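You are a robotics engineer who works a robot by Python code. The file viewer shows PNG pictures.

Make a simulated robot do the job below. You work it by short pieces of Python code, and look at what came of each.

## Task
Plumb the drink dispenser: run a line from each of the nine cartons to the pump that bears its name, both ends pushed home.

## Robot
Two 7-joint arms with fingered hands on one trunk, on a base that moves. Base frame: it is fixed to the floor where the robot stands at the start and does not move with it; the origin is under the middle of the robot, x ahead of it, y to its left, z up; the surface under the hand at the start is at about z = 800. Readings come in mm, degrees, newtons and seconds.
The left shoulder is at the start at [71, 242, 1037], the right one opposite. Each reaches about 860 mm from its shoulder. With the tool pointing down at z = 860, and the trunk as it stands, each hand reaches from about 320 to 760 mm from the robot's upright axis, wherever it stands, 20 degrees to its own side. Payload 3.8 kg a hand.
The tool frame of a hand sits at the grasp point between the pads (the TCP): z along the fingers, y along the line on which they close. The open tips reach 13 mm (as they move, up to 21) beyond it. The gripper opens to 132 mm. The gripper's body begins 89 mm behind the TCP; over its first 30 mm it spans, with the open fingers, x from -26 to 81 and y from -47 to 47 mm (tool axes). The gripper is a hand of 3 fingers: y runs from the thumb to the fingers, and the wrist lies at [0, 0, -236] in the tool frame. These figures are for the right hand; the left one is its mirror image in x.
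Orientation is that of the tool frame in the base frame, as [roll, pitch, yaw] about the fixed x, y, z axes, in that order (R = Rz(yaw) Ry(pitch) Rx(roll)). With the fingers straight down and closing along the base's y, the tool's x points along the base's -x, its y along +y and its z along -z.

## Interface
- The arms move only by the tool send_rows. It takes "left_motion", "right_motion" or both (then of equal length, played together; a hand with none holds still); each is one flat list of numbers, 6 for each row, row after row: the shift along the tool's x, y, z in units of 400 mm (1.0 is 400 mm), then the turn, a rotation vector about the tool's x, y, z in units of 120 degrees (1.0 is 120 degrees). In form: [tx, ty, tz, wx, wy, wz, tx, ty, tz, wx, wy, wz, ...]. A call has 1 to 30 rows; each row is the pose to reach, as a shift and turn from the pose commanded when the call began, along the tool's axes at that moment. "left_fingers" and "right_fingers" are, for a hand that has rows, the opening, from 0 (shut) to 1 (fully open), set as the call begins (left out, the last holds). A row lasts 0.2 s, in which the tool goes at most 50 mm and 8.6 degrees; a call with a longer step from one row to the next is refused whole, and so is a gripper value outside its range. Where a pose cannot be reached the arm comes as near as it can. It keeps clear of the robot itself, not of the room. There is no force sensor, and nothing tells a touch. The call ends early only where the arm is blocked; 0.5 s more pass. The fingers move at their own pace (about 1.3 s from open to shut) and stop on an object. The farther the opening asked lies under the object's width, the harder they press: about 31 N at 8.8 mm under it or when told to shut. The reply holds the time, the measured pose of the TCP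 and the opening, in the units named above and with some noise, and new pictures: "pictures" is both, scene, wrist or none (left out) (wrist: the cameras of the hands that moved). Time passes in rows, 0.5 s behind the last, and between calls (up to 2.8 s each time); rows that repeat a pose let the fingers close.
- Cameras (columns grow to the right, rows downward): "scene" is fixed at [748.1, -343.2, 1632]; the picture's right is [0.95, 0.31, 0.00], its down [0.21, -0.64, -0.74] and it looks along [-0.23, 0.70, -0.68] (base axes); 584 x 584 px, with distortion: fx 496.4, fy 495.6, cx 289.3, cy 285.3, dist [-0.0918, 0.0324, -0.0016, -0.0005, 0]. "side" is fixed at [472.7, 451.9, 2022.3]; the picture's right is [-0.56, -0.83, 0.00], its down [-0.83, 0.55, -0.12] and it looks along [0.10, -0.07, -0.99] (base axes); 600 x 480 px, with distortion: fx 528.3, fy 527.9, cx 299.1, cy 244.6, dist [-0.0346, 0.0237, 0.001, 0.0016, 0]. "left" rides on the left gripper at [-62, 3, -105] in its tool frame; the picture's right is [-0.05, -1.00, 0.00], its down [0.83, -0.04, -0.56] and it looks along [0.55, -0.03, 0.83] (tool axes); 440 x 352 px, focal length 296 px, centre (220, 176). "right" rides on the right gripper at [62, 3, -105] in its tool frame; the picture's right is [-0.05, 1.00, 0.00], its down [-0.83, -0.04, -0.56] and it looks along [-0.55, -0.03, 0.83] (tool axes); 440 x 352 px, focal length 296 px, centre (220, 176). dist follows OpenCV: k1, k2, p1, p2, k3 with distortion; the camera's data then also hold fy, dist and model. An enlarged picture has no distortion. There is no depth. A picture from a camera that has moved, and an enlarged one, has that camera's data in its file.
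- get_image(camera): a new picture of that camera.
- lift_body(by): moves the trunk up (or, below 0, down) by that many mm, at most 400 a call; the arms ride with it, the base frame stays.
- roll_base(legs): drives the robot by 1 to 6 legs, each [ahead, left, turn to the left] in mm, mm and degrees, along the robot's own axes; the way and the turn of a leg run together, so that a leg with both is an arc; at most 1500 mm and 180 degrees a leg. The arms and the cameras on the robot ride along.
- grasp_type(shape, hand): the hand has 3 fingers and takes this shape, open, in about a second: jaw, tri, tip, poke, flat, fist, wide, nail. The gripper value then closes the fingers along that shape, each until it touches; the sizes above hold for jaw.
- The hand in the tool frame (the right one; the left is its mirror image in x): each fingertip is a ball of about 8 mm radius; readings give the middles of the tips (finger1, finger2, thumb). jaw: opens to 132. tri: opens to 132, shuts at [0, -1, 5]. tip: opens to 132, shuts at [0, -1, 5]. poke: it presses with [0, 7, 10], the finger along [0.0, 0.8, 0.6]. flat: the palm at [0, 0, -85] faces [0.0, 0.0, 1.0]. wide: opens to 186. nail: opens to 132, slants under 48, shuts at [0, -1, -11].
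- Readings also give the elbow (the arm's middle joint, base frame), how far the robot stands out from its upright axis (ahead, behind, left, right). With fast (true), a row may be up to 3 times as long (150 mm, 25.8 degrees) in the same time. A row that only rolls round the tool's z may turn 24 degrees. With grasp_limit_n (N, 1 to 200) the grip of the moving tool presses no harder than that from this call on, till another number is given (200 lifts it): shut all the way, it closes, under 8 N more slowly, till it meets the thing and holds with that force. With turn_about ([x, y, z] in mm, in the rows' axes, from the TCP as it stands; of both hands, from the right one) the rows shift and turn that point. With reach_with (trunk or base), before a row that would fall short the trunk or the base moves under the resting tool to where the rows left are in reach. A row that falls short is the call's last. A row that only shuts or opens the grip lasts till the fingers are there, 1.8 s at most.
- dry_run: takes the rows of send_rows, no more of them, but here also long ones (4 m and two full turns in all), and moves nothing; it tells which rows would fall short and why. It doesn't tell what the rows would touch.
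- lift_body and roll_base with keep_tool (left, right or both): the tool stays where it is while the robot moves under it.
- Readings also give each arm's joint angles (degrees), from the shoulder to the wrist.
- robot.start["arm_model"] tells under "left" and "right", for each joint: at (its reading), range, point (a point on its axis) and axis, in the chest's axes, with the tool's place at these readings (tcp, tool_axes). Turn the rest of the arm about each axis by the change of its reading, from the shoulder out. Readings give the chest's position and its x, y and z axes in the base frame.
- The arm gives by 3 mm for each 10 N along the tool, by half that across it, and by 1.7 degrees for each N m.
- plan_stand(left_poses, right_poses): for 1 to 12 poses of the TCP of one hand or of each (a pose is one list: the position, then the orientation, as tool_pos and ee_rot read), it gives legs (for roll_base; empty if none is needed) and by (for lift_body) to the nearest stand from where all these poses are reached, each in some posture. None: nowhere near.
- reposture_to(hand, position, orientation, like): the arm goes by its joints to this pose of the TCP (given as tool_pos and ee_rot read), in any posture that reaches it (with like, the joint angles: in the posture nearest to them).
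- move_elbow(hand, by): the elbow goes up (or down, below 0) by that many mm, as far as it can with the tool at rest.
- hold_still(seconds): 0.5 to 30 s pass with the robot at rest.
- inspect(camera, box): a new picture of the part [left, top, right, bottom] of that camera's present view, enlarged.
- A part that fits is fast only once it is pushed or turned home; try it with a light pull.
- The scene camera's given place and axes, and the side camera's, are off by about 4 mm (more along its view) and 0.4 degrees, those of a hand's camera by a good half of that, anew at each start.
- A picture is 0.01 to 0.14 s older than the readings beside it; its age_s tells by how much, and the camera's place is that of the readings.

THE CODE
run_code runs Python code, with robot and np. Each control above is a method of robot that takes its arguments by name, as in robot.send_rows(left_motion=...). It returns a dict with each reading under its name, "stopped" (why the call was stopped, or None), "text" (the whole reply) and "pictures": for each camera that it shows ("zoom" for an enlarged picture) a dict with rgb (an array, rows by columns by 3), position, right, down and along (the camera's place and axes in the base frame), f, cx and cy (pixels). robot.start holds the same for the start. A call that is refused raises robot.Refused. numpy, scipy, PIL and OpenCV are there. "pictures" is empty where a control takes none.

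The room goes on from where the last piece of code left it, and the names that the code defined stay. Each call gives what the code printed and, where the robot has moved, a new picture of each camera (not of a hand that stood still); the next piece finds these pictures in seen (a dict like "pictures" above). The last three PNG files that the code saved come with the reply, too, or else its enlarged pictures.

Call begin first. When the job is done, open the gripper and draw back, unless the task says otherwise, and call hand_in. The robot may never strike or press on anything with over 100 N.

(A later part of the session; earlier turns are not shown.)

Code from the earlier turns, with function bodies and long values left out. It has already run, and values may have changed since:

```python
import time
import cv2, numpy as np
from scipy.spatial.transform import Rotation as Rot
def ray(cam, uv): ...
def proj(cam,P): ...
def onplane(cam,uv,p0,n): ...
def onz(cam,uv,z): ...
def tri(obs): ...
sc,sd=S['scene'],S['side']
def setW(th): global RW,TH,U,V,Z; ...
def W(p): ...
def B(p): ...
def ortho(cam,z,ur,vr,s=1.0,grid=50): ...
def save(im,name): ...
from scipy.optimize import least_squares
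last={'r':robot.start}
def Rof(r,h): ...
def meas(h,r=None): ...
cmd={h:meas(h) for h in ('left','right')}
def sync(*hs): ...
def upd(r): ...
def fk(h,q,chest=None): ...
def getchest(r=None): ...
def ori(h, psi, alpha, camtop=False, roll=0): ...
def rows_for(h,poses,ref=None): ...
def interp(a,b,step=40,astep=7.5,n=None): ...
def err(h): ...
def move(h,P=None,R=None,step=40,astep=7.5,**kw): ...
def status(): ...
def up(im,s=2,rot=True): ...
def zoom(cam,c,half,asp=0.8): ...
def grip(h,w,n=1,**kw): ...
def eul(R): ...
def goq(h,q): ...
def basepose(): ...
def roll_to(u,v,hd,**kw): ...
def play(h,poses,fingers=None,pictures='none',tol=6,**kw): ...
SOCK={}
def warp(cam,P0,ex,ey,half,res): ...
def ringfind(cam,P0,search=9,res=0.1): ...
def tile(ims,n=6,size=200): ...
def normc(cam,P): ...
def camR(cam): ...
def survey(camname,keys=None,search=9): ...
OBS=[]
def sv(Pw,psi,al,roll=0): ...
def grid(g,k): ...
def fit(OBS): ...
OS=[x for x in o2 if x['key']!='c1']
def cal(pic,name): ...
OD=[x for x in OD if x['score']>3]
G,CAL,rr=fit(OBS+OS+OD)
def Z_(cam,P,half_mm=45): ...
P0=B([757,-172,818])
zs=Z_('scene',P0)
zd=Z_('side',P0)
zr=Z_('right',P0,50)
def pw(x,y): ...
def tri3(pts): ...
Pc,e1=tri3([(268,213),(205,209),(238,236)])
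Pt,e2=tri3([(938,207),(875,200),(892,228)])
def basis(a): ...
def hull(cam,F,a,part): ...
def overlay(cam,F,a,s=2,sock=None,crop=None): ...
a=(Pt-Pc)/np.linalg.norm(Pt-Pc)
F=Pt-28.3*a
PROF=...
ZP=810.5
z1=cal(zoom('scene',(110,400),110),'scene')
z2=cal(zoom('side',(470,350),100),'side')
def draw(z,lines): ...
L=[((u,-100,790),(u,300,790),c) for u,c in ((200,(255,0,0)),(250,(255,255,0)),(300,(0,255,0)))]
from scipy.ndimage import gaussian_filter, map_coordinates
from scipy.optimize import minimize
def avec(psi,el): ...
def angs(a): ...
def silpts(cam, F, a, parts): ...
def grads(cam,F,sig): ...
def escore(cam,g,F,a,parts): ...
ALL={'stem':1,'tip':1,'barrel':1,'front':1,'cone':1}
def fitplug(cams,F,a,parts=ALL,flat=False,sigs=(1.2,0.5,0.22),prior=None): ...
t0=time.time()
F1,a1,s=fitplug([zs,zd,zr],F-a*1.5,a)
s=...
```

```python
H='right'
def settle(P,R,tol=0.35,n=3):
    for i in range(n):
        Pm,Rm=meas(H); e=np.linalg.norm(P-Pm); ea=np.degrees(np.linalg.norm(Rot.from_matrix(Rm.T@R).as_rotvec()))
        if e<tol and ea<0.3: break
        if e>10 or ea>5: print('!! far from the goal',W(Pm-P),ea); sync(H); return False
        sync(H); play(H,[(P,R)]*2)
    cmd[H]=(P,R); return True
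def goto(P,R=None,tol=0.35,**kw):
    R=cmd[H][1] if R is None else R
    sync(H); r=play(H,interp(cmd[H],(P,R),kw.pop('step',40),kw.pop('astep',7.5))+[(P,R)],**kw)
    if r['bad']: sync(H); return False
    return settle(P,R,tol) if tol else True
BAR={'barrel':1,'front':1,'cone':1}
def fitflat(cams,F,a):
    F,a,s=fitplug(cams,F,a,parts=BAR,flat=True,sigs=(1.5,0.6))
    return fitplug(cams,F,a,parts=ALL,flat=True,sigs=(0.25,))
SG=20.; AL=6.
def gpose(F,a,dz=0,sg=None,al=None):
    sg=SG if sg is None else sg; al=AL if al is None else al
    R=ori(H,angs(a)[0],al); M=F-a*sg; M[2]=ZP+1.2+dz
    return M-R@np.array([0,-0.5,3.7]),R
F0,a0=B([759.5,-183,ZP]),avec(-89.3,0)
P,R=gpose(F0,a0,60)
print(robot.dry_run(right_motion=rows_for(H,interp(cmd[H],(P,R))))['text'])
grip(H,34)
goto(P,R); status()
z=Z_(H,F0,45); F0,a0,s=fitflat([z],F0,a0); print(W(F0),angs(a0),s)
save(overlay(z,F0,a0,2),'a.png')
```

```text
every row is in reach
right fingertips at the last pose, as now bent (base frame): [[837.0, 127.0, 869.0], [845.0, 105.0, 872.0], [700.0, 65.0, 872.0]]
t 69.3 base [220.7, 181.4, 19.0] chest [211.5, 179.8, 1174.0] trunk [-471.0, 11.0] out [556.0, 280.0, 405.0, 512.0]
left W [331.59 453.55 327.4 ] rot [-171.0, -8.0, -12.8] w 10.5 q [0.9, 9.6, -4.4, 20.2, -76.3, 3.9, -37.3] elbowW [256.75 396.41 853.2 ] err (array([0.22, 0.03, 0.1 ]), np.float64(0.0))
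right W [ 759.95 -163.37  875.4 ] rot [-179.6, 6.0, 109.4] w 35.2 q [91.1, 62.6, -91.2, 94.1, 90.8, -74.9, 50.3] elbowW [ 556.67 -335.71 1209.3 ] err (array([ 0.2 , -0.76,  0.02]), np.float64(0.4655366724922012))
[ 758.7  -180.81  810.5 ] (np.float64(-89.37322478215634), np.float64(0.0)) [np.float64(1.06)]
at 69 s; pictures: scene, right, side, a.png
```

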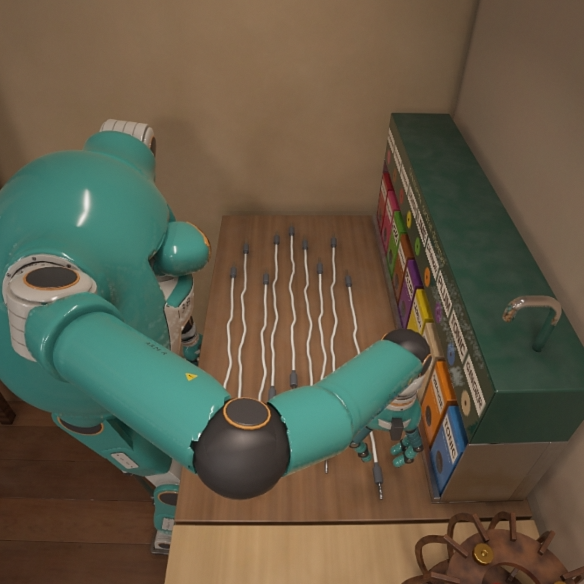

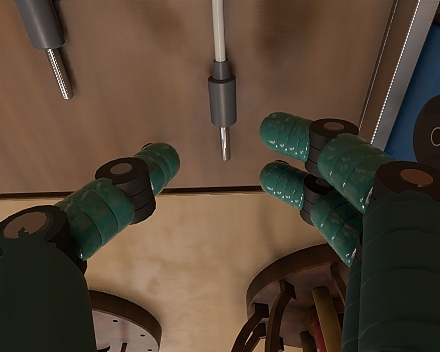

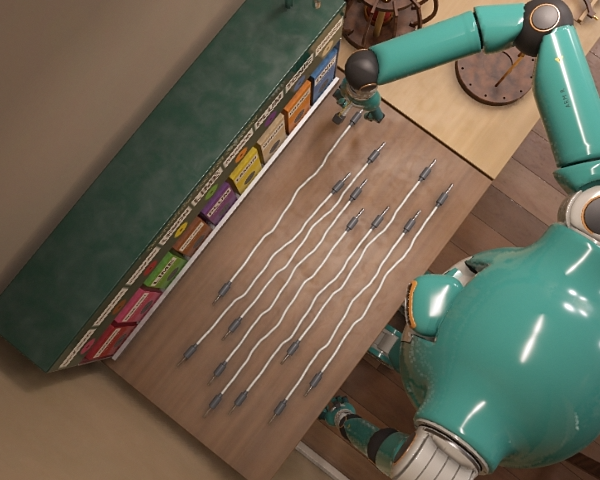

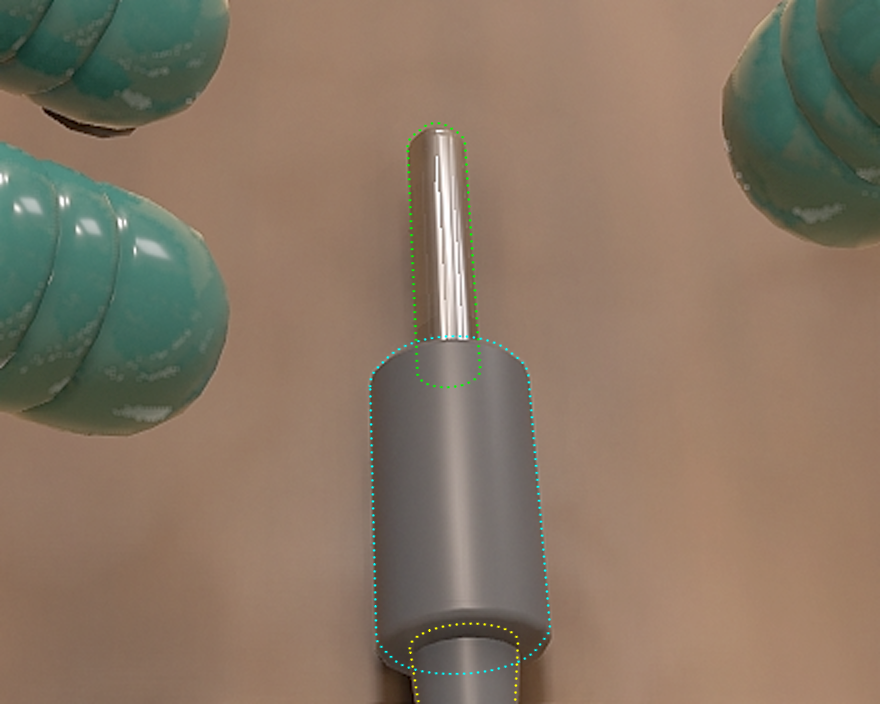

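```python
A=[]
for i in range(8):
    r=upd(robot.hold_still(seconds=0.5)); A.append(np.r_[W(r['right_tool_pos']),np.degrees(Rot.from_matrix(cmd[H][1].T@Rof(r,H)).as_rotvec()),np.ravel(r['right_fingertips'])])
A=np.array(A); print(A[:,:6]); print(A.mean(0),A.std(0))
tips=A.mean(0)[6:].reshape(3,3)
def ballov(cam,im,s,tips):
    P,R=meas(H)
    for t in tips:
        C=P+R@t; d=C-cam['position']; D=np.linalg.norm(d); d/=D; b,c=basis(d); tt=np.linspace(0,2*np.pi,60)
        Q=C-d*64/D+np.sqrt(64-(64/D)**2)*(np.cos(tt)[:,None]*b+np.sin(tt)[:,None]*c)
        for p in (proj(cam,Q)+.5)*s-.5: cv2.circle(im,(int(p[0]*16),int(p[1]*16)),14,(255,0,0),-1,cv2.LINE_AA,4)
    return im
z=cal(zoom(H,(220,160),105),H); im=up(z['rgb'],2.5,False); save(ballov(z,im,2.5,tips),'a.png')
P,R=meas(H); print(R.T@(z['position']-P))
```

```text
[[ 759.86 -163.34  875.4     0.42    0.      0.2 ]
 [ 759.86 -163.34  875.5     0.42    0.      0.2 ]
 [ 759.86 -163.34  875.5     0.42    0.      0.2 ]
 [ 759.86 -163.34  875.5     0.42    0.      0.2 ]
 [ 759.86 -163.34  875.5     0.42    0.      0.2 ]
 [ 759.86 -163.34  875.5     0.42    0.      0.2 ]
 [ 759.86 -163.34  875.5     0.42    0.      0.2 ]
 [ 759.86 -163.34  875.5     0.42    0.      0.2 ]]
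[ 759.86 -163.34  875.49    0.42    0.      0.2    12.2    24.9     5.1   -11.8    24.7     4.5    -0.4   -26.1     4.6 ] [0.   0.   0.03 0.   0.   0.   0.   0.   0.   0.   0.   0.   0.   0.   0.  ]
[  64.11    1.07 -105.8 ]
at 73 s; pictures: scene, side, a.png
```

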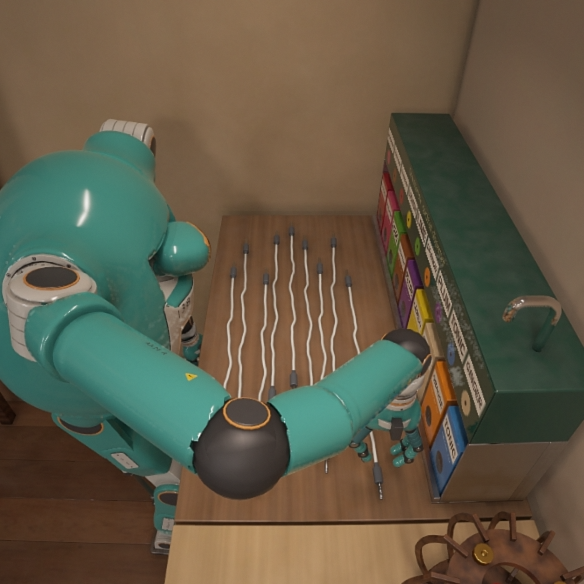

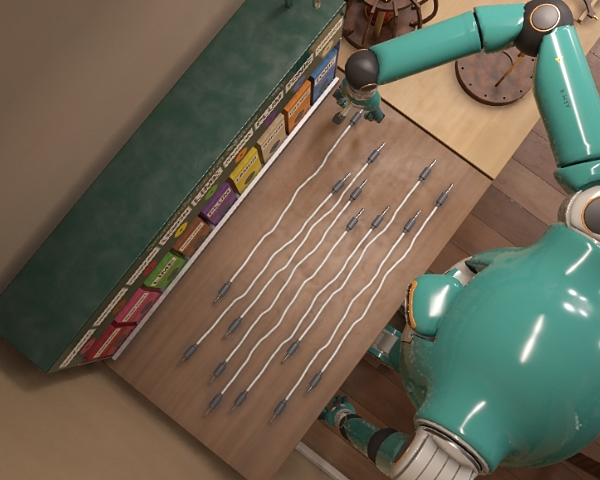

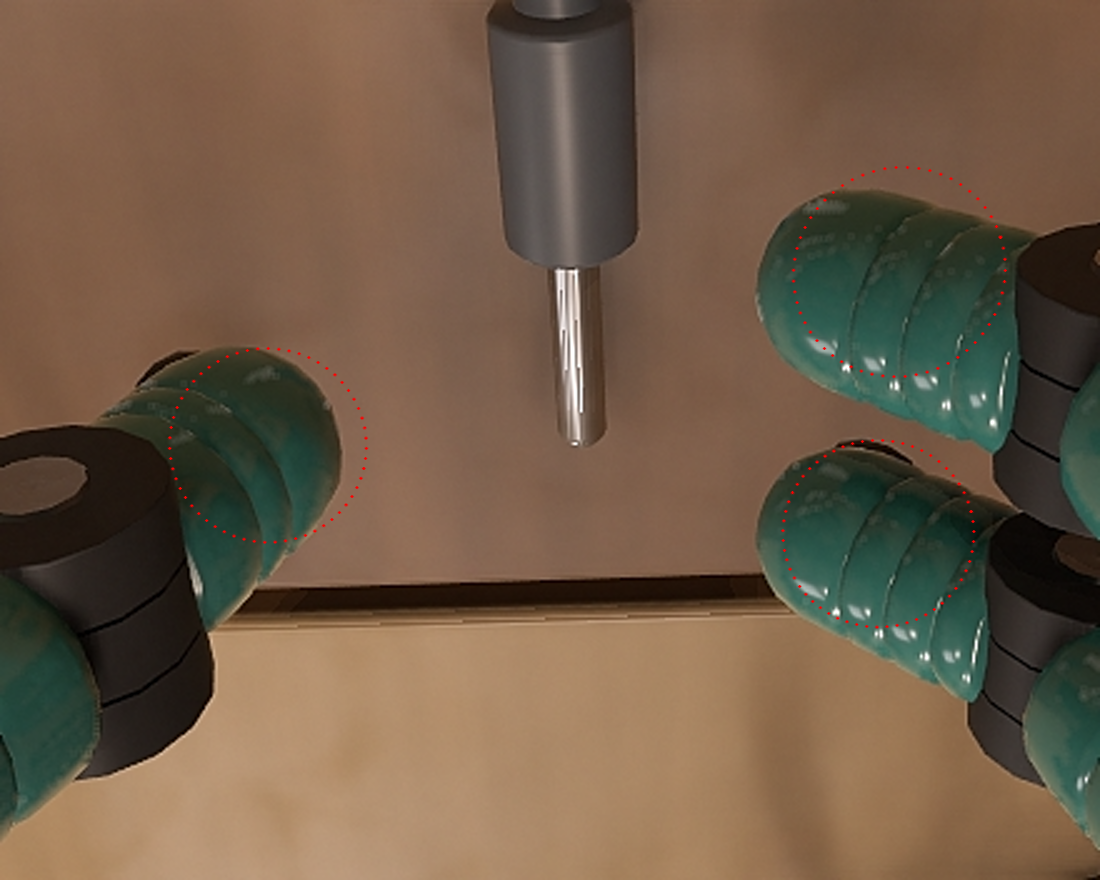

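```python
zraw=zoom(H,(220,160),105); P,R=meas(H); Rc=camR(zraw)
TIPOBS=[]
for t,px in zip(tips,[(862,295),(851,542),(244,446)]):
    q=Rc.T@(P+R@t-zraw['position']); px=(np.array(px)+.5)/2.5-.5
    TIPOBS.append((q,np.array([px[0]-zraw['cx'],px[1]-zraw['cy']])/zraw['f']))
def fit(OBS):
    vs=sorted({o['view'] for o in OBS}); cams=sorted({o['cam'] for o in OBS})
    hand={o['view']:o['cam']=='right' for o in OBS}
    def res(x,full=False):
        g=x[:7]; out=[]; rr=[]
        for o in OBS:
            c=x[7+6*cams.index(o['cam']):][:6]; d=x[7+6*len(cams)+6*vs.index(o['view']):][:6]
            R=o['R']@Rot.from_rotvec(np.radians(c[3:]+d[3:])).as_matrix(); p=o['pos']+o['R']@(c[:3]+d[:3])
            q=R.T@(grid(g,o['key'])-p); e=(q[:2]/q[2]-o['n'])*q[2]; rr.append(e); out+=list(e/(0.1 if o['cam']=='right' else 0.15))
        c=x[7+6*cams.index('right'):][:6]
        for q0,n in TIPOBS:
            q=Rot.from_rotvec(np.radians(c[3:])).as_matrix().T@(q0-c[:3]); out+=list((q[:2]/q[2]-n)*q[2]/0.55)
        for j,c in enumerate(cams): 
            cc=x[7+6*j:][:6]; s=(1.8,0.25) if c=='right' else (5,0.5)
            out+=list(cc[:3]/s[0])+list(cc[3:]/s[1])
        for j,v in enumerate(vs):
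            d=x[7+6*len(cams)+6*j:][:6]
            out+=list(d[:3]/(0.7 if hand[v] else .01))+list(d[3:]/(0.12 if hand[v] else .001))
        return np.array(rr) if full else np.array(out)
    x0=np.r_[G,np.zeros(6*(len(cams)+len(vs)))]
    s=least_squares(res,x0); cov=np.linalg.inv(s.jac.T@s.jac); sd_=np.sqrt(np.diag(cov))
    print('grid',s.x[:7],sd_[:7],'W',W(s.x[:3]))
    C={}
    for j,c in enumerate(cams): C[c]=s.x[7+6*j:][:6]; print(c,C[c],sd_[7+6*j:][:6])
    print(s.x[7+6*len(cams):].reshape(-1,6)[:-2]); rr=res(s.x,True); print('rms',rr.std(0),np.abs(rr).max())
    return s.x[:7],C,rr
G,CAL,rr=fit(OBS+OS+OD)
for k in SOCK: SOCK[k]=grid(G,k)
z=Z_(H,F0,45); zs=Z_('scene',F0); zd=Z_('side',F0)
for c in (z,zs,zd):
    F_,a_,s=fitflat([c],F0,a0); print(W(F_),angs(a_),s)
F_,a_,s=fitplug([z,zs],F_,a_,sigs=(0.3,)); print(W(F_),angs(a_),s)
save(tile([overlay(c,F_,a_,3,crop=(F_-5*a_,40)) for c in (z,zs,zd)],3,400),'a.png')
```

```text
grid [746.71 466.71 855.43  18.87  91.72 177.45   0.09] [0.79 0.64 0.61 0.07 0.14 0.27 0.3 ] W [857.63 199.68 855.43]
right [-0.19 -2.47 -1.47 -0.08 -0.18 -0.01] [0.33 0.36 0.69 0.09 0.08 0.05]
scene [ 1.27 -2.21 -6.55 -0.12 -0.14 -0.34] [1.53 0.54 1.44 0.02 0.08 0.09]
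side [ 3.65  0.01  2.59 -0.14 -0.03 -0.24] [1.55 1.2  1.54 0.06 0.08 0.07]
[[-0.84  0.34  0.56 -0.06  0.02  0.01]
 [-0.25 -0.87  1.16 -0.01  0.03 -0.04]
 [-0.19  0.69 -0.96 -0.05 -0.06  0.03]
 [ 0.1   0.22  0.33  0.01 -0.09 -0.05]
 [-0.47  0.27 -2.08  0.04 -0.04 -0.03]
 [ 0.37  0.01  1.03 -0.04  0.08  0.02]
 [-0.61 -0.39  0.13  0.04 -0.11  0.08]]
rms [0.04 0.04] 0.12366474817492684
[ 760.67 -179.93  810.5 ] (np.float64(-89.38564208066475), np.float64(0.0)) [np.float64(1.05)]
[ 758.57 -181.68  810.5 ] (np.float64(-89.21873811632098), np.float64(0.0)) [np.float64(0.93)]
[ 758.59 -180.59  810.5 ] (np.float64(-89.02340907158579), np.float64(0.0)) [np.float64(0.91)]
[ 758.34 -180.09  811.36] (np.float64(-89.9205303727429), np.float64(1.9412588057327735)) [np.float64(0.55), np.float64(0.93)]
at 73 s; pictures: a.png
```

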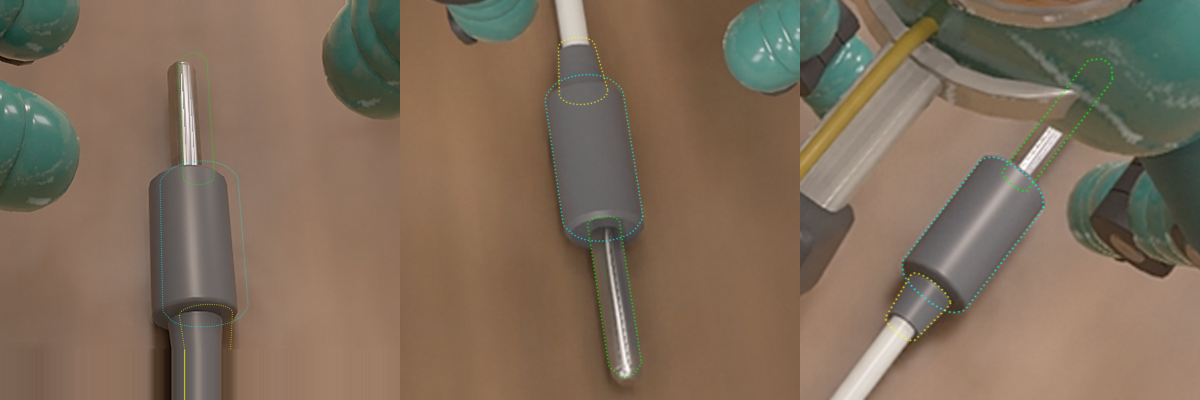

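```python
def gofree(P,R=None,**kw):
    R=cmd[H][1] if R is None else R
    sync(H); r=play(H,interp(cmd[H],(P,R),kw.pop('step',40),kw.pop('astep',7.5))+[(P,R)],**kw)
    return not r['bad']
F0,a0,s=fitflat([z],F0,a0)
gofree(*gpose(F0,a0,20))
z=Z_(H,F0-5*a0,50); F0,a0,s=fitflat([z],F0,a0); print(W(F0),angs(a0),s)
ims=[overlay(z,F0,a0,2)]
gofree(*gpose(F0,a0,0),step=8); status(); print(last['r']['right_fingertips'])
z=Z_(H,F0-5*a0,50); F1,a1,s=fitflat([z],F0,a0); print(W(F1),angs(a1),s)
P,R=meas(H); print('plug in tool',R.T@(F1-P),R.T@a1)
ims.append(overlay(z,F1,a1,2)); ims.append(overlay(Z_('scene',F0),None,None,2))
save(tile(ims,3,500),'a.png')
```

```text
[ 760.18 -178.    810.5 ] (np.float64(-89.4752618915849), np.float64(0.0)) [np.float64(1.16)]
t 75.3 base [220.7, 181.4, 19.0] chest [211.8, 180.0, 1173.7] trunk [-471.0, 11.0] out [558.0, 280.0, 405.0, 501.0]
left W [331.68 453.51 327.3 ] rot [-171.0, -8.0, -12.8] w 10.5 q [0.6, 10.2, -7.7, 21.0, -76.8, 3.2, -33.6] elbowW [253.38 398.93 853.3 ] err (array([ 0.32, -0.  ,  0.  ]), np.float64(0.0))
right W [ 761.43 -156.58  815.5 ] rot [179.8, 6.0, 109.8] w 35.2 q [86.9, 58.3, -94.0, 90.6, 86.7, -68.9, 51.4] elbowW [ 565.99 -320.83 1177.8 ] err (array([0.94, 1.03, 0.12]), np.float64(0.44329625014118584))
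[[11.3, 23.3, 5.0], [-11.8, 24.7, 4.5], [-0.4, -26.1, 4.6]]
[ 760.39 -178.35  810.5 ] (np.float64(-89.51734956369879), np.float64(0.0)) [np.float64(1.13)]
plug in tool [-21.11  -1.41   7.24] [-0.99 -0.01  0.1 ]
at 75 s; pictures: scene, right, side, a.png
```

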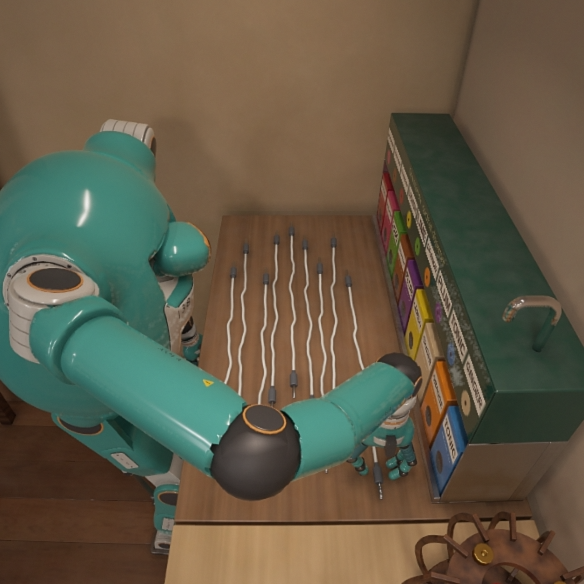

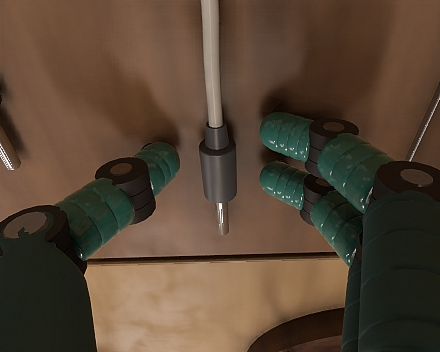

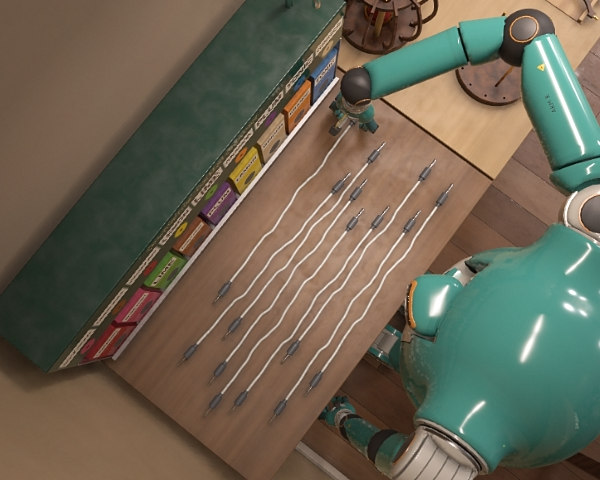

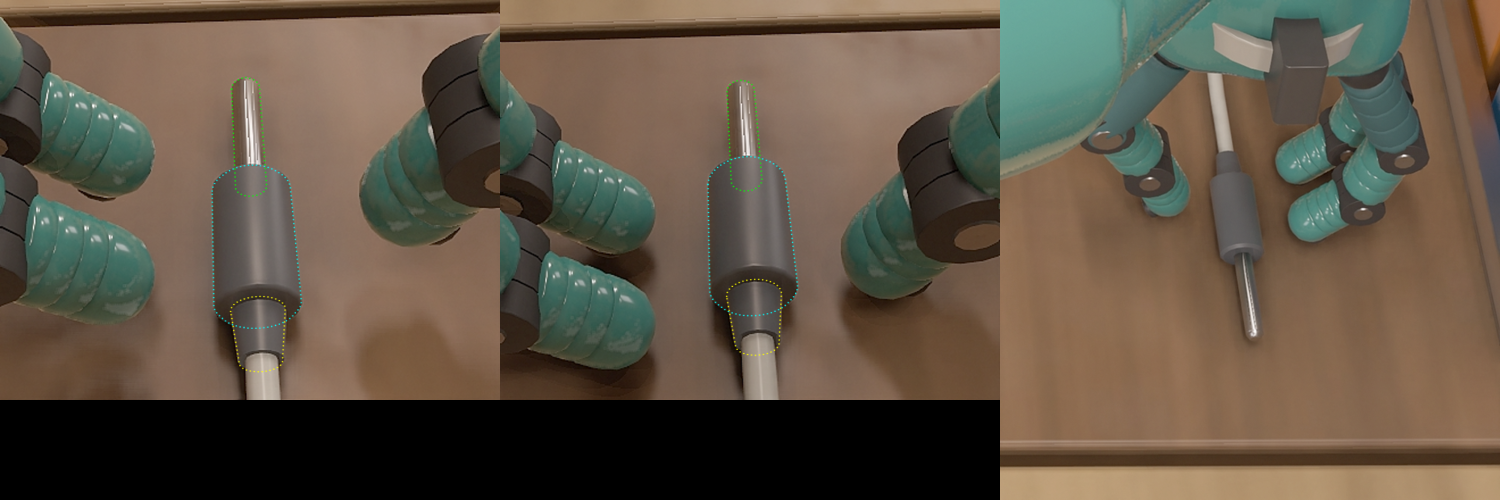

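```python
def rel(dw,n=2,**kw):
    P,R=cmd[H]; return play(H,interp((P,R),(P+B(dw),R),n=n),**kw)
def tcam(z):
    # the hand camera in the tool frame
    P,R=meas(H); return dict(z,position=R.T@(z['position']-P),right=R.T@z['right'],down=R.T@z['down'],along=R.T@z['along'])
ims=[]
for i in range(5):
    if i: rel([0,0,-1])
    z=cal(zoom(H,(220,170),75),H); Ft,at,s=fitplug([z],F1,a1,flat=True,sigs=(0.6,0.25))
    print(i,'cmd z',round(cmd[H][0][2],2),'meas',W(meas(H)[0]),'px',proj(z,Ft),last['r']['right_fingertips']); ims.append(z['rgb'])
for i in range(1,5):
    out=[]
    for (x0,y0,x1,y1) in ((335,15,440,135),(335,150,440,260),(10,95,110,190)):
        g=lambda im:cv2.cvtColor(im,cv2.COLOR_RGB2LAB)[y0:y1,x0:x1,1].astype(np.float32)
        out.append(np.round(cv2.phaseCorrelate(g(ims[0]),g(ims[i]),cv2.createHanningWindow((x1-x0,y1-y0),cv2.CV_32F))[0],2))
    print(i,out)
rel([0,0,4])
save(tile([ims[0],ims[2],ims[4]],3,440),'a.png')
```

```text
0 cmd z 815.38 meas [ 761.43 -156.58  815.5 ] px [223.54 243.11] [[11.3, 23.3, 5.0], [-11.8, 24.7, 4.5], [-0.4, -26.1, 4.6]]
1 cmd z 814.38 meas [ 761.24 -156.52  815.5 ] px [224.77 242.59] [[11.4, 25.1, 5.4], [-11.8, 24.7, 4.5], [-0.4, -26.1, 4.6]]
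2 cmd z 813.38 meas [ 761.05 -156.45  815.1 ] px [226.03 246.02] [[11.4, 25.1, 5.4], [-11.8, 24.7, 4.5], [-0.4, -26.1, 4.6]]
3 cmd z 812.38 meas [ 761.05 -156.45  815.2 ] px [225.92 245.65] [[11.4, 25.1, 5.4], [-11.8, 24.7, 4.5], [-0.4, -26.1, 4.6]]
4 cmd z 811.38 meas [ 761.02 -156.23  815.4 ] px [222.67 246.53] [[12.3, 23.7, 4.7], [-11.8, 24.7, 4.5], [-0.4, -26.1, 4.6]]
1 [array([ 0.9 , -0.06]), array([-0.03,  0.05]), array([ 0.07, -0.08])]
2 [array([2.53, 0.54]), array([ 0.04, -0.06]), array([-0.01,  0.15])]
3 [array([ 1.27, -0.06]), array([-0.03, -0.07]), array([-0.04,  0.04])]
4 [array([-1.24,  0.7 ]), array([ 0.06, -0.22]), array([-0.09,  0.17])]
at 79 s; pictures: scene, side, a.png
```

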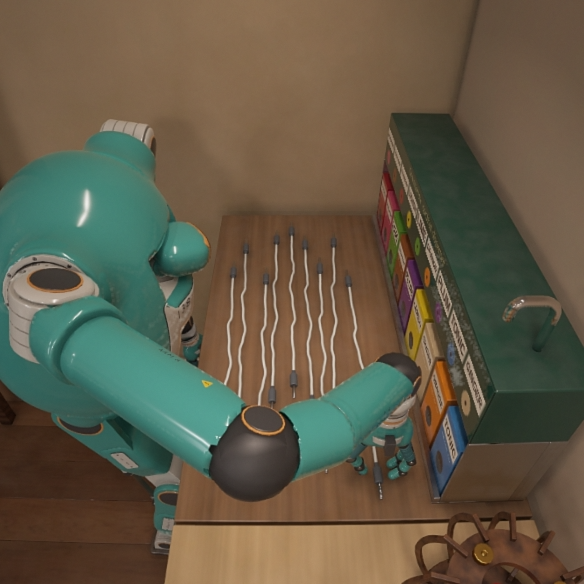

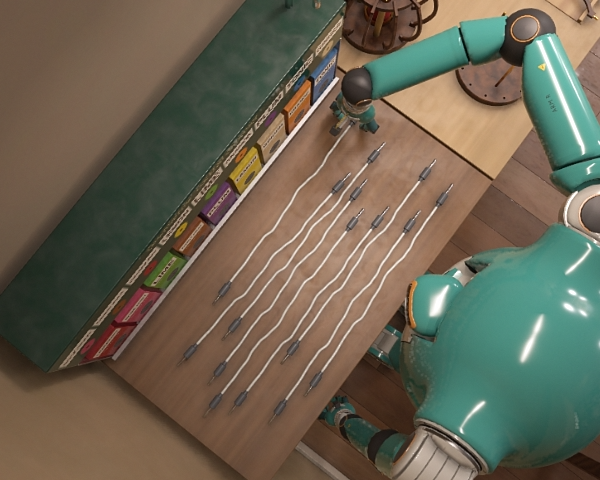

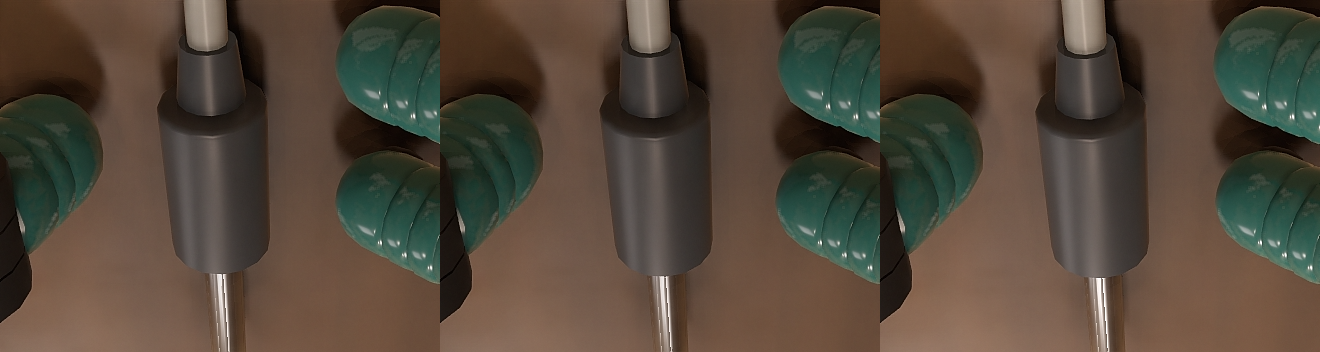

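```python
for i in range(3):
    print(round(cmd[H][0][2],2),W(meas(H)[0]),last['r']['right_fingertips']); rel([0,0,1])
print(round(cmd[H][0][2],2),W(meas(H)[0]),last['r']['right_fingertips'])
zz=meas(H)[0][2]; rel([0,0,816.0-zz]); print(round(cmd[H][0][2],2),W(meas(H)[0]))
r=grip(H,0); print(r['right_width'],r['right_fingertips'],W(meas(H)[0]))
ims=[cal(zoom(H,(220,170),75),H)['rgb']]
r=rel([0,0,40],n=5); print(r['right_width'],r['right_fingertips'],W(meas(H)[0]))
z=cal(zoom(H,(220,170),75),H); ims.append(z['rgb']); zs=Z_('scene',cmd[H][0]); ims.append(zs['rgb'])
save(tile(ims,3,500),'a.png')
```

```text
815.38 [ 759.12 -156.53  816.2 ] [[11.2, 25.6, 6.0], [-11.8, 24.7, 4.5], [-0.4, -26.1, 4.6]]
816.38 [ 759.5  -156.66  815.8 ] [[11.9, 26.1, 4.7], [-11.8, 24.7, 4.5], [-0.4, -26.1, 4.6]]
817.38 [ 760.33 -156.1   818.1 ] [[11.9, 26.1, 4.7], [-11.8, 24.7, 4.5], [-0.4, -26.1, 4.6]]
818.38 [ 758.99 -157.86  818.  ] [[11.9, 26.1, 4.7], [-11.8, 24.7, 4.5], [-0.4, -26.1, 4.6]]
816.38 [ 759.92 -155.75  817.6 ]
8.7 [[12.2, 8.7, 5.4], [-12.0, 12.0, 4.9], [0.2, -12.3, 2.6]] [ 759.67 -155.56  817.9 ]
0.0 [[11.9, 4.9, 5.3], [-11.9, 6.1, 5.9], [0.8, -8.0, 4.4]] [ 760.04 -156.95  858.7 ]
at 85 s; pictures: scene, right, side, a.png
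```

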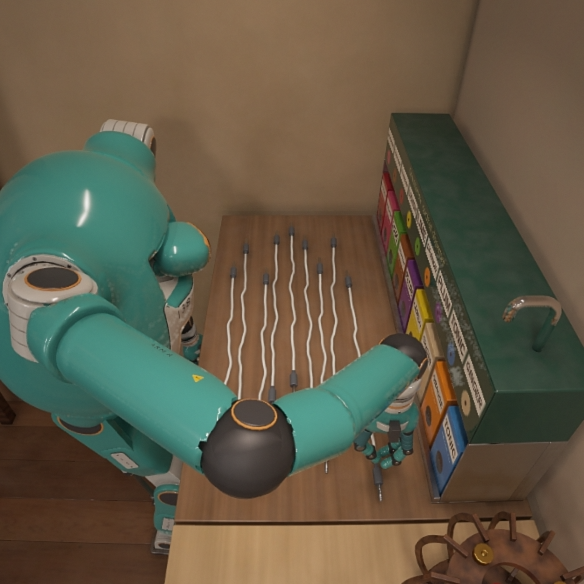

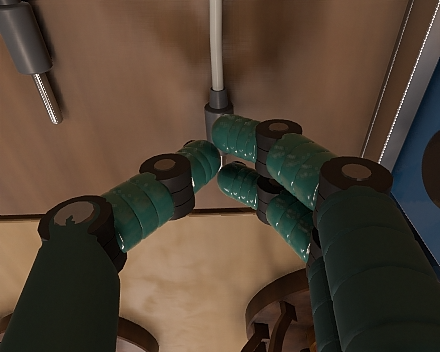

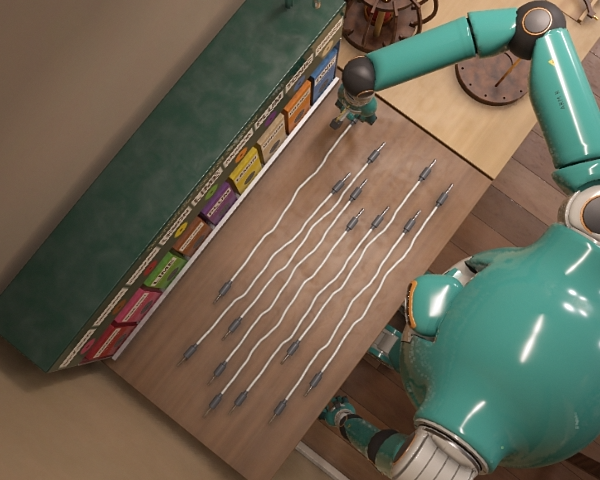

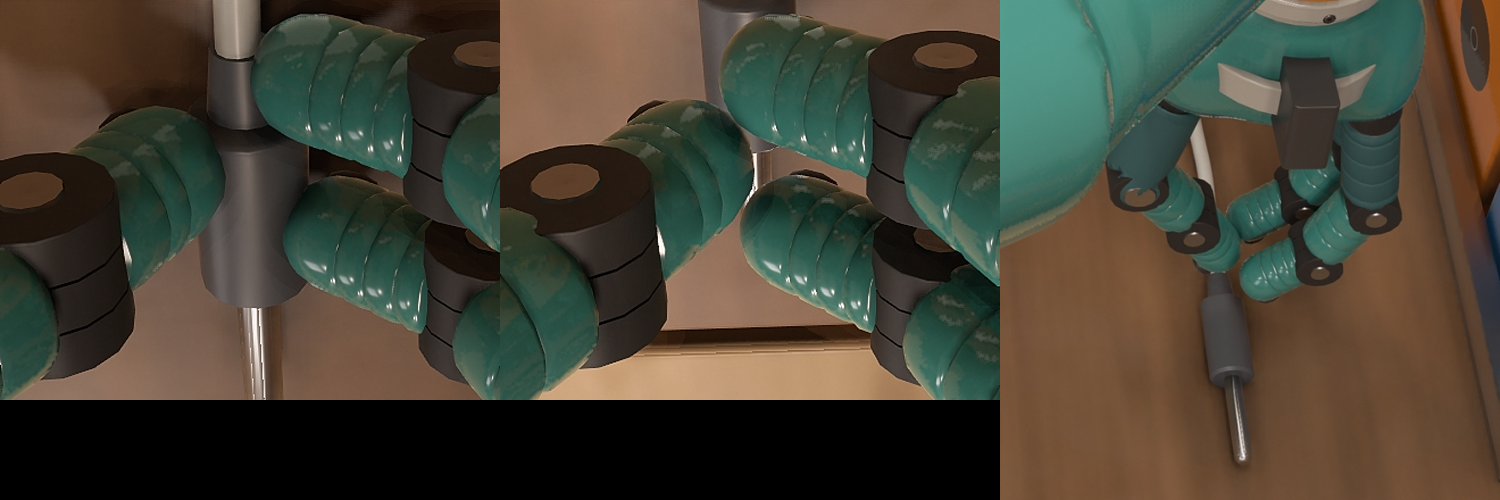

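```python
ZP=809.8
AL=5.; RO=2.5
def gpose(F,a,dz=0,sg=None,al=None):
    sg=SG if sg is None else sg; al=AL if al is None else al
    R=ori(H,angs(a)[0],al,roll=RO); M=F-a*sg; M[2]=ZP+dz
    return M-R@np.array([0,-0.5,4.2]),R
P,R=gpose(F1,a1); print('tips z',[(P+R@np.array(t))[2] for t in ([12,16,5],[-12,16,5],[0,-16,3.3])])
grip(H,30)
gofree(*gpose(F1,a1,20))
z=Z_(H,F1-5*a1,50); F0,a0,s=fitflat([z],np.r_[F1[:2],ZP],a1); print(W(F0),angs(a0),s)
ims=[overlay(z,F0,a0,2)]
move(H,*gpose(F0,a0,-1.5),step=6); print(W(cmd[H][0]),W(meas(H)[0]),last['r']['right_fingertips'])
ims.append(cal(zoom(H,(220,170),75),H)['rgb'])
r=grip(H,0,grasp_limit_n=12); print(r['right_width'],r['right_fingertips'],W(meas(H)[0]))
ims.append(cal(zoom(H,(220,170),75),H)['rgb'])
r=rel([0,0,30],n=4); print(r['right_width'],r['right_fingertips'],W(meas(H)[0]))
z=cal(zoom(H,(220,170),75),H); ims.append(z['rgb']); zs=Z_('scene',cmd[H][0]); ims.append(zs['rgb'])
save(tile(ims,3,440),'a.png')
```

```text
tips z [np.float64(808.6786491808334), np.float64(810.7683961358581), np.float64(810.0196213831673)]
[ 759.5  -181.69  809.8 ] (np.float64(-90.42621055385814), np.float64(0.0)) [np.float64(1.14)]
[ 759.97 -161.33  812.5 ] [ 758.49 -160.86  815.4 ] [[12.0, 23.2, 4.5], [-11.4, 22.6, 4.5], [0.1, -23.0, 3.4]]
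19.5 [[11.9, 14.5, 5.5], [-12.3, 14.3, 4.9], [-0.6, -21.4, 3.6]] [ 758.04 -160.92  815.4 ]
12.5 [[12.1, 6.1, 3.5], [-11.9, 7.2, 5.2], [-0.2, -20.5, 3.1]] [ 760.35 -160.97  840.2 ]
at 91 s; pictures: scene, right, side, a.png
```

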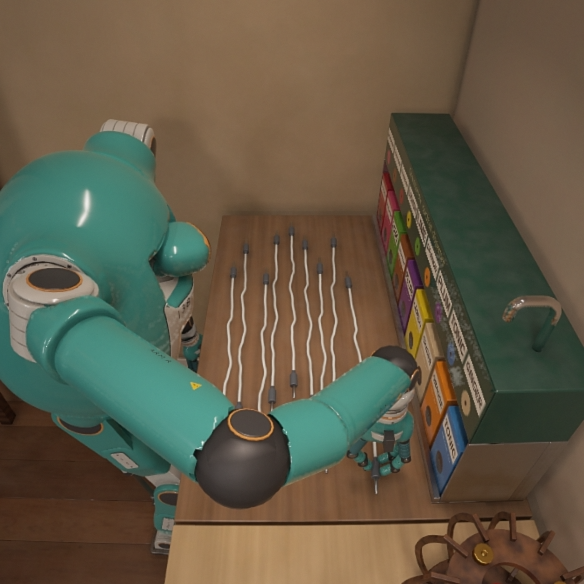

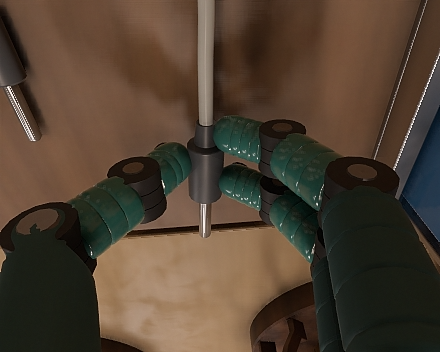

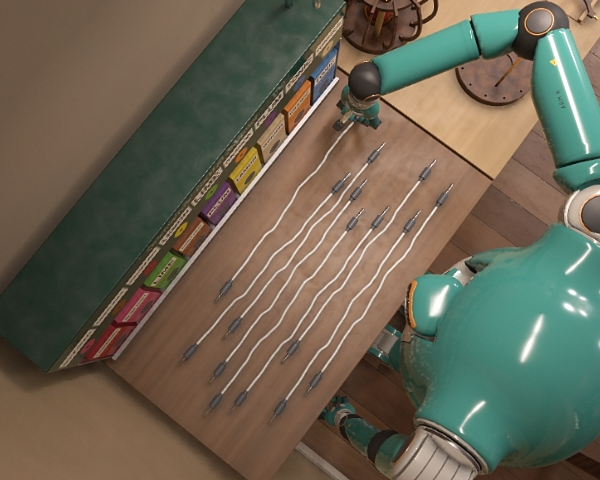

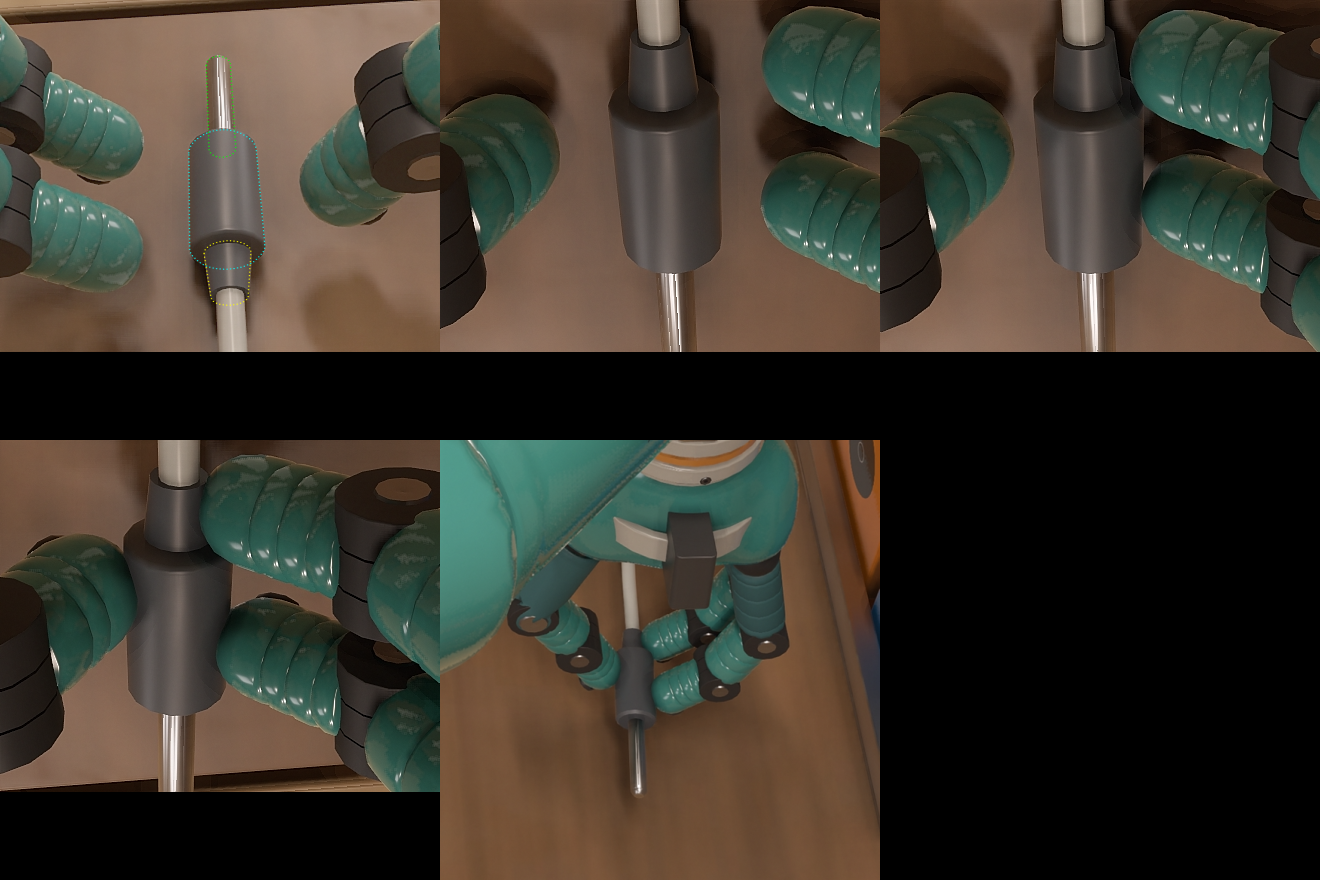

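```python
def intool(F,a): P,R=meas(H); return R.T@(F-P),R.T@a
def inworld(ft,at,pose=None): P,R=pose or meas(H); return P+R@ft,R@at
INH={'stem':1,'tip':1,'barrel':0.5,'front':1}
Fg,ag=inworld(np.array([-19.5,-7.5,6.3]),np.array([-0.994,-0.06,0.087]))
z=Z_(H,Fg,42); zs=Z_('scene',Fg)
F1,a1,s=fitplug([z,zs],Fg,ag,parts=INH,sigs=(0.8,0.3)); print(intool(F1,a1),angs(a1),s)
ims=[overlay(c,F1,a1,3,crop=(F1,36)) for c in (z,zs)]
r=grip(H,0,n=5,grasp_limit_n=200); print(r['right_width'],r['right_fingertips'])
z=Z_(H,Fg,42); zs=Z_('scene',Fg)
F1,a1,s=fitplug([z,zs],F1,a1,parts=INH,sigs=(0.8,0.3)); print(intool(F1,a1),angs(a1),s)
ims+=[overlay(c,F1,a1,3,crop=(F1,36)) for c in (z,zs)]
save(tile(ims,4,400),'a.png')
```

```text
(array([-20.86,  -8.57,   6.51]), array([-0.99, -0.08,  0.09])) (np.float64(-94.93263405796748), np.float64(-0.22172872813076178)) [np.float64(1.07), np.float64(0.7)]
11.1 [[11.3, 4.7, 4.5], [-12.2, 5.3, 5.0], [0.2, -19.0, 3.3]]
(array([-20.76,  -7.82,   6.96]), array([-0.99, -0.07,  0.11])) (np.float64(-94.27559081584485), np.float64(-1.2893001796940076)) [np.float64(1.01), np.float64(0.69)]
at 92 s; pictures: scene, side, a.png
```

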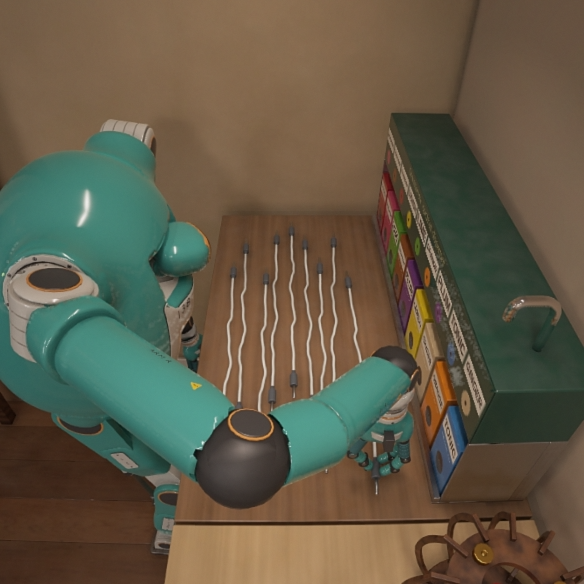

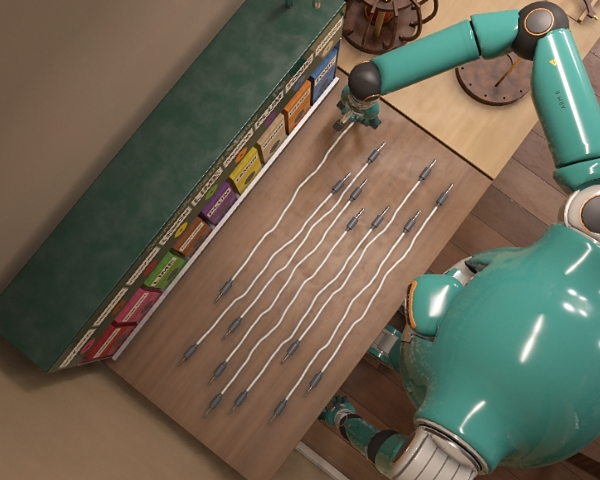

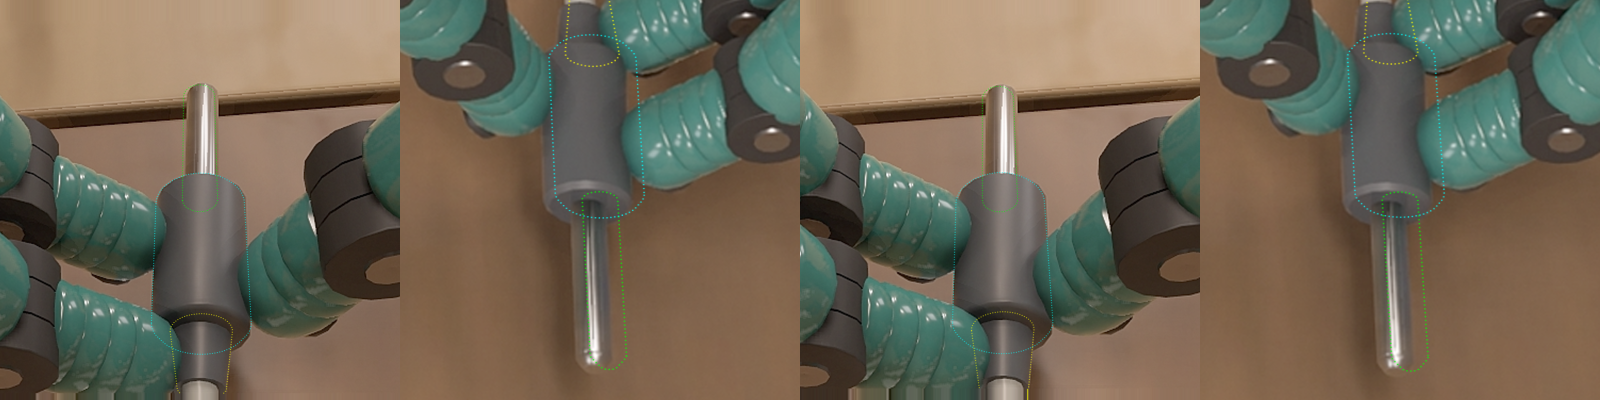

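```python
ft,at=intool(F1,a1)
def holdpose(ft,at,F,a=None,roll=0):
    a=U if a is None else a
    R0=ori(H,angs(a)[0],0); c=np.cross(R0@at,a); 
    R=Rot.from_rotvec(c/np.linalg.norm(c)*np.arccos(np.clip((R0@at)@a,-1,1))).as_matrix()@R0
    if roll: R=Rot.from_rotvec(a*np.radians(roll)).as_matrix()@R
    return F-R@ft,R
k='c1'
P,R=holdpose(ft,at,SOCK[k]-U*44)
print(W(P),robot.dry_run(right_motion=rows_for(H,interp(cmd[H],(P,R))))['text'])
move(H,P-U*30+Z*5,R); move(H,P,R,step=15); upd(robot.hold_still(seconds=0.5)); status()
def tie(z,k,search=5):
    P,s,vis=ringfind(z,SOCK[k],search)
    d=P-z['position']; d/=np.linalg.norm(d); sh=SOCK[k]-P; sh=sh-d*(sh@d)
    return dict(z,position=z['position']+sh),s,W(sh)
Fg,ag=inworld(ft,at)
z,s1,sh1=tie(Z_(H,Fg+U*20,36),k); zs,s2,sh2=tie(Z_('scene',Fg+U*20,36),k); print(s1,sh1,s2,sh2)
F1,a1,s=fitplug([z,zs],Fg,ag,parts=INH,sigs=(0.8,0.3)); print(intool(F1,a1),angs(a1),s,'tip',W(F1+30*a1-SOCK[k]))
save(tile([overlay(c,F1,a1,3,SOCK[k],crop=(F1+15*a1,36)) for c in (z,zs)],2,600),'a.png')
```

```text
[ 791.52 -160.82  860.  ] every row is in reach
right fingertips at the last pose, as now bent (base frame): [[788.0, 104.0, 853.0], [810.0, 115.0, 855.0], [808.0, 87.0, 855.0]]
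t 96.5 base [220.7, 181.4, 19.0] chest [211.3, 179.7, 1174.3] trunk [-471.0, 11.0] out [557.0, 280.0, 405.0, 520.0]
left W [331.42 452.76 326.4 ] rot [-171.0, -8.0, -12.8] w 10.5 q [0.5, 10.6, -9.7, 21.4, -77.0, 2.7, -31.4] elbowW [254.07 398.48 853.9 ] err (array([ 0.06, -0.76, -0.9 ]), np.float64(0.0))
right W [ 789.61 -160.1   858.3 ] rot [-179.7, 6.2, -157.3] w 11.0 q [89.7, 63.8, -92.6, 92.2, 89.6, -63.5, -45.6] elbowW [ 550.77 -341.2  1201.7 ] err (array([-1.91,  0.72, -1.7 ]), np.float64(0.24831727793823338))
28.639408111572266 [-0.55  0.52 -0.82] 10.25000286102295 [0.02 0.04 0.03]
(array([-23.16,  -8.62,  11.56]), array([-0.99, -0.08,  0.07])) (np.float64(-0.9063382729549108), np.float64(2.1107587137555606)) [np.float64(0.87), np.float64(0.46)] tip [-13.04  -0.43  -4.96]
at 97 s; pictures: scene, right, side, a.png
```

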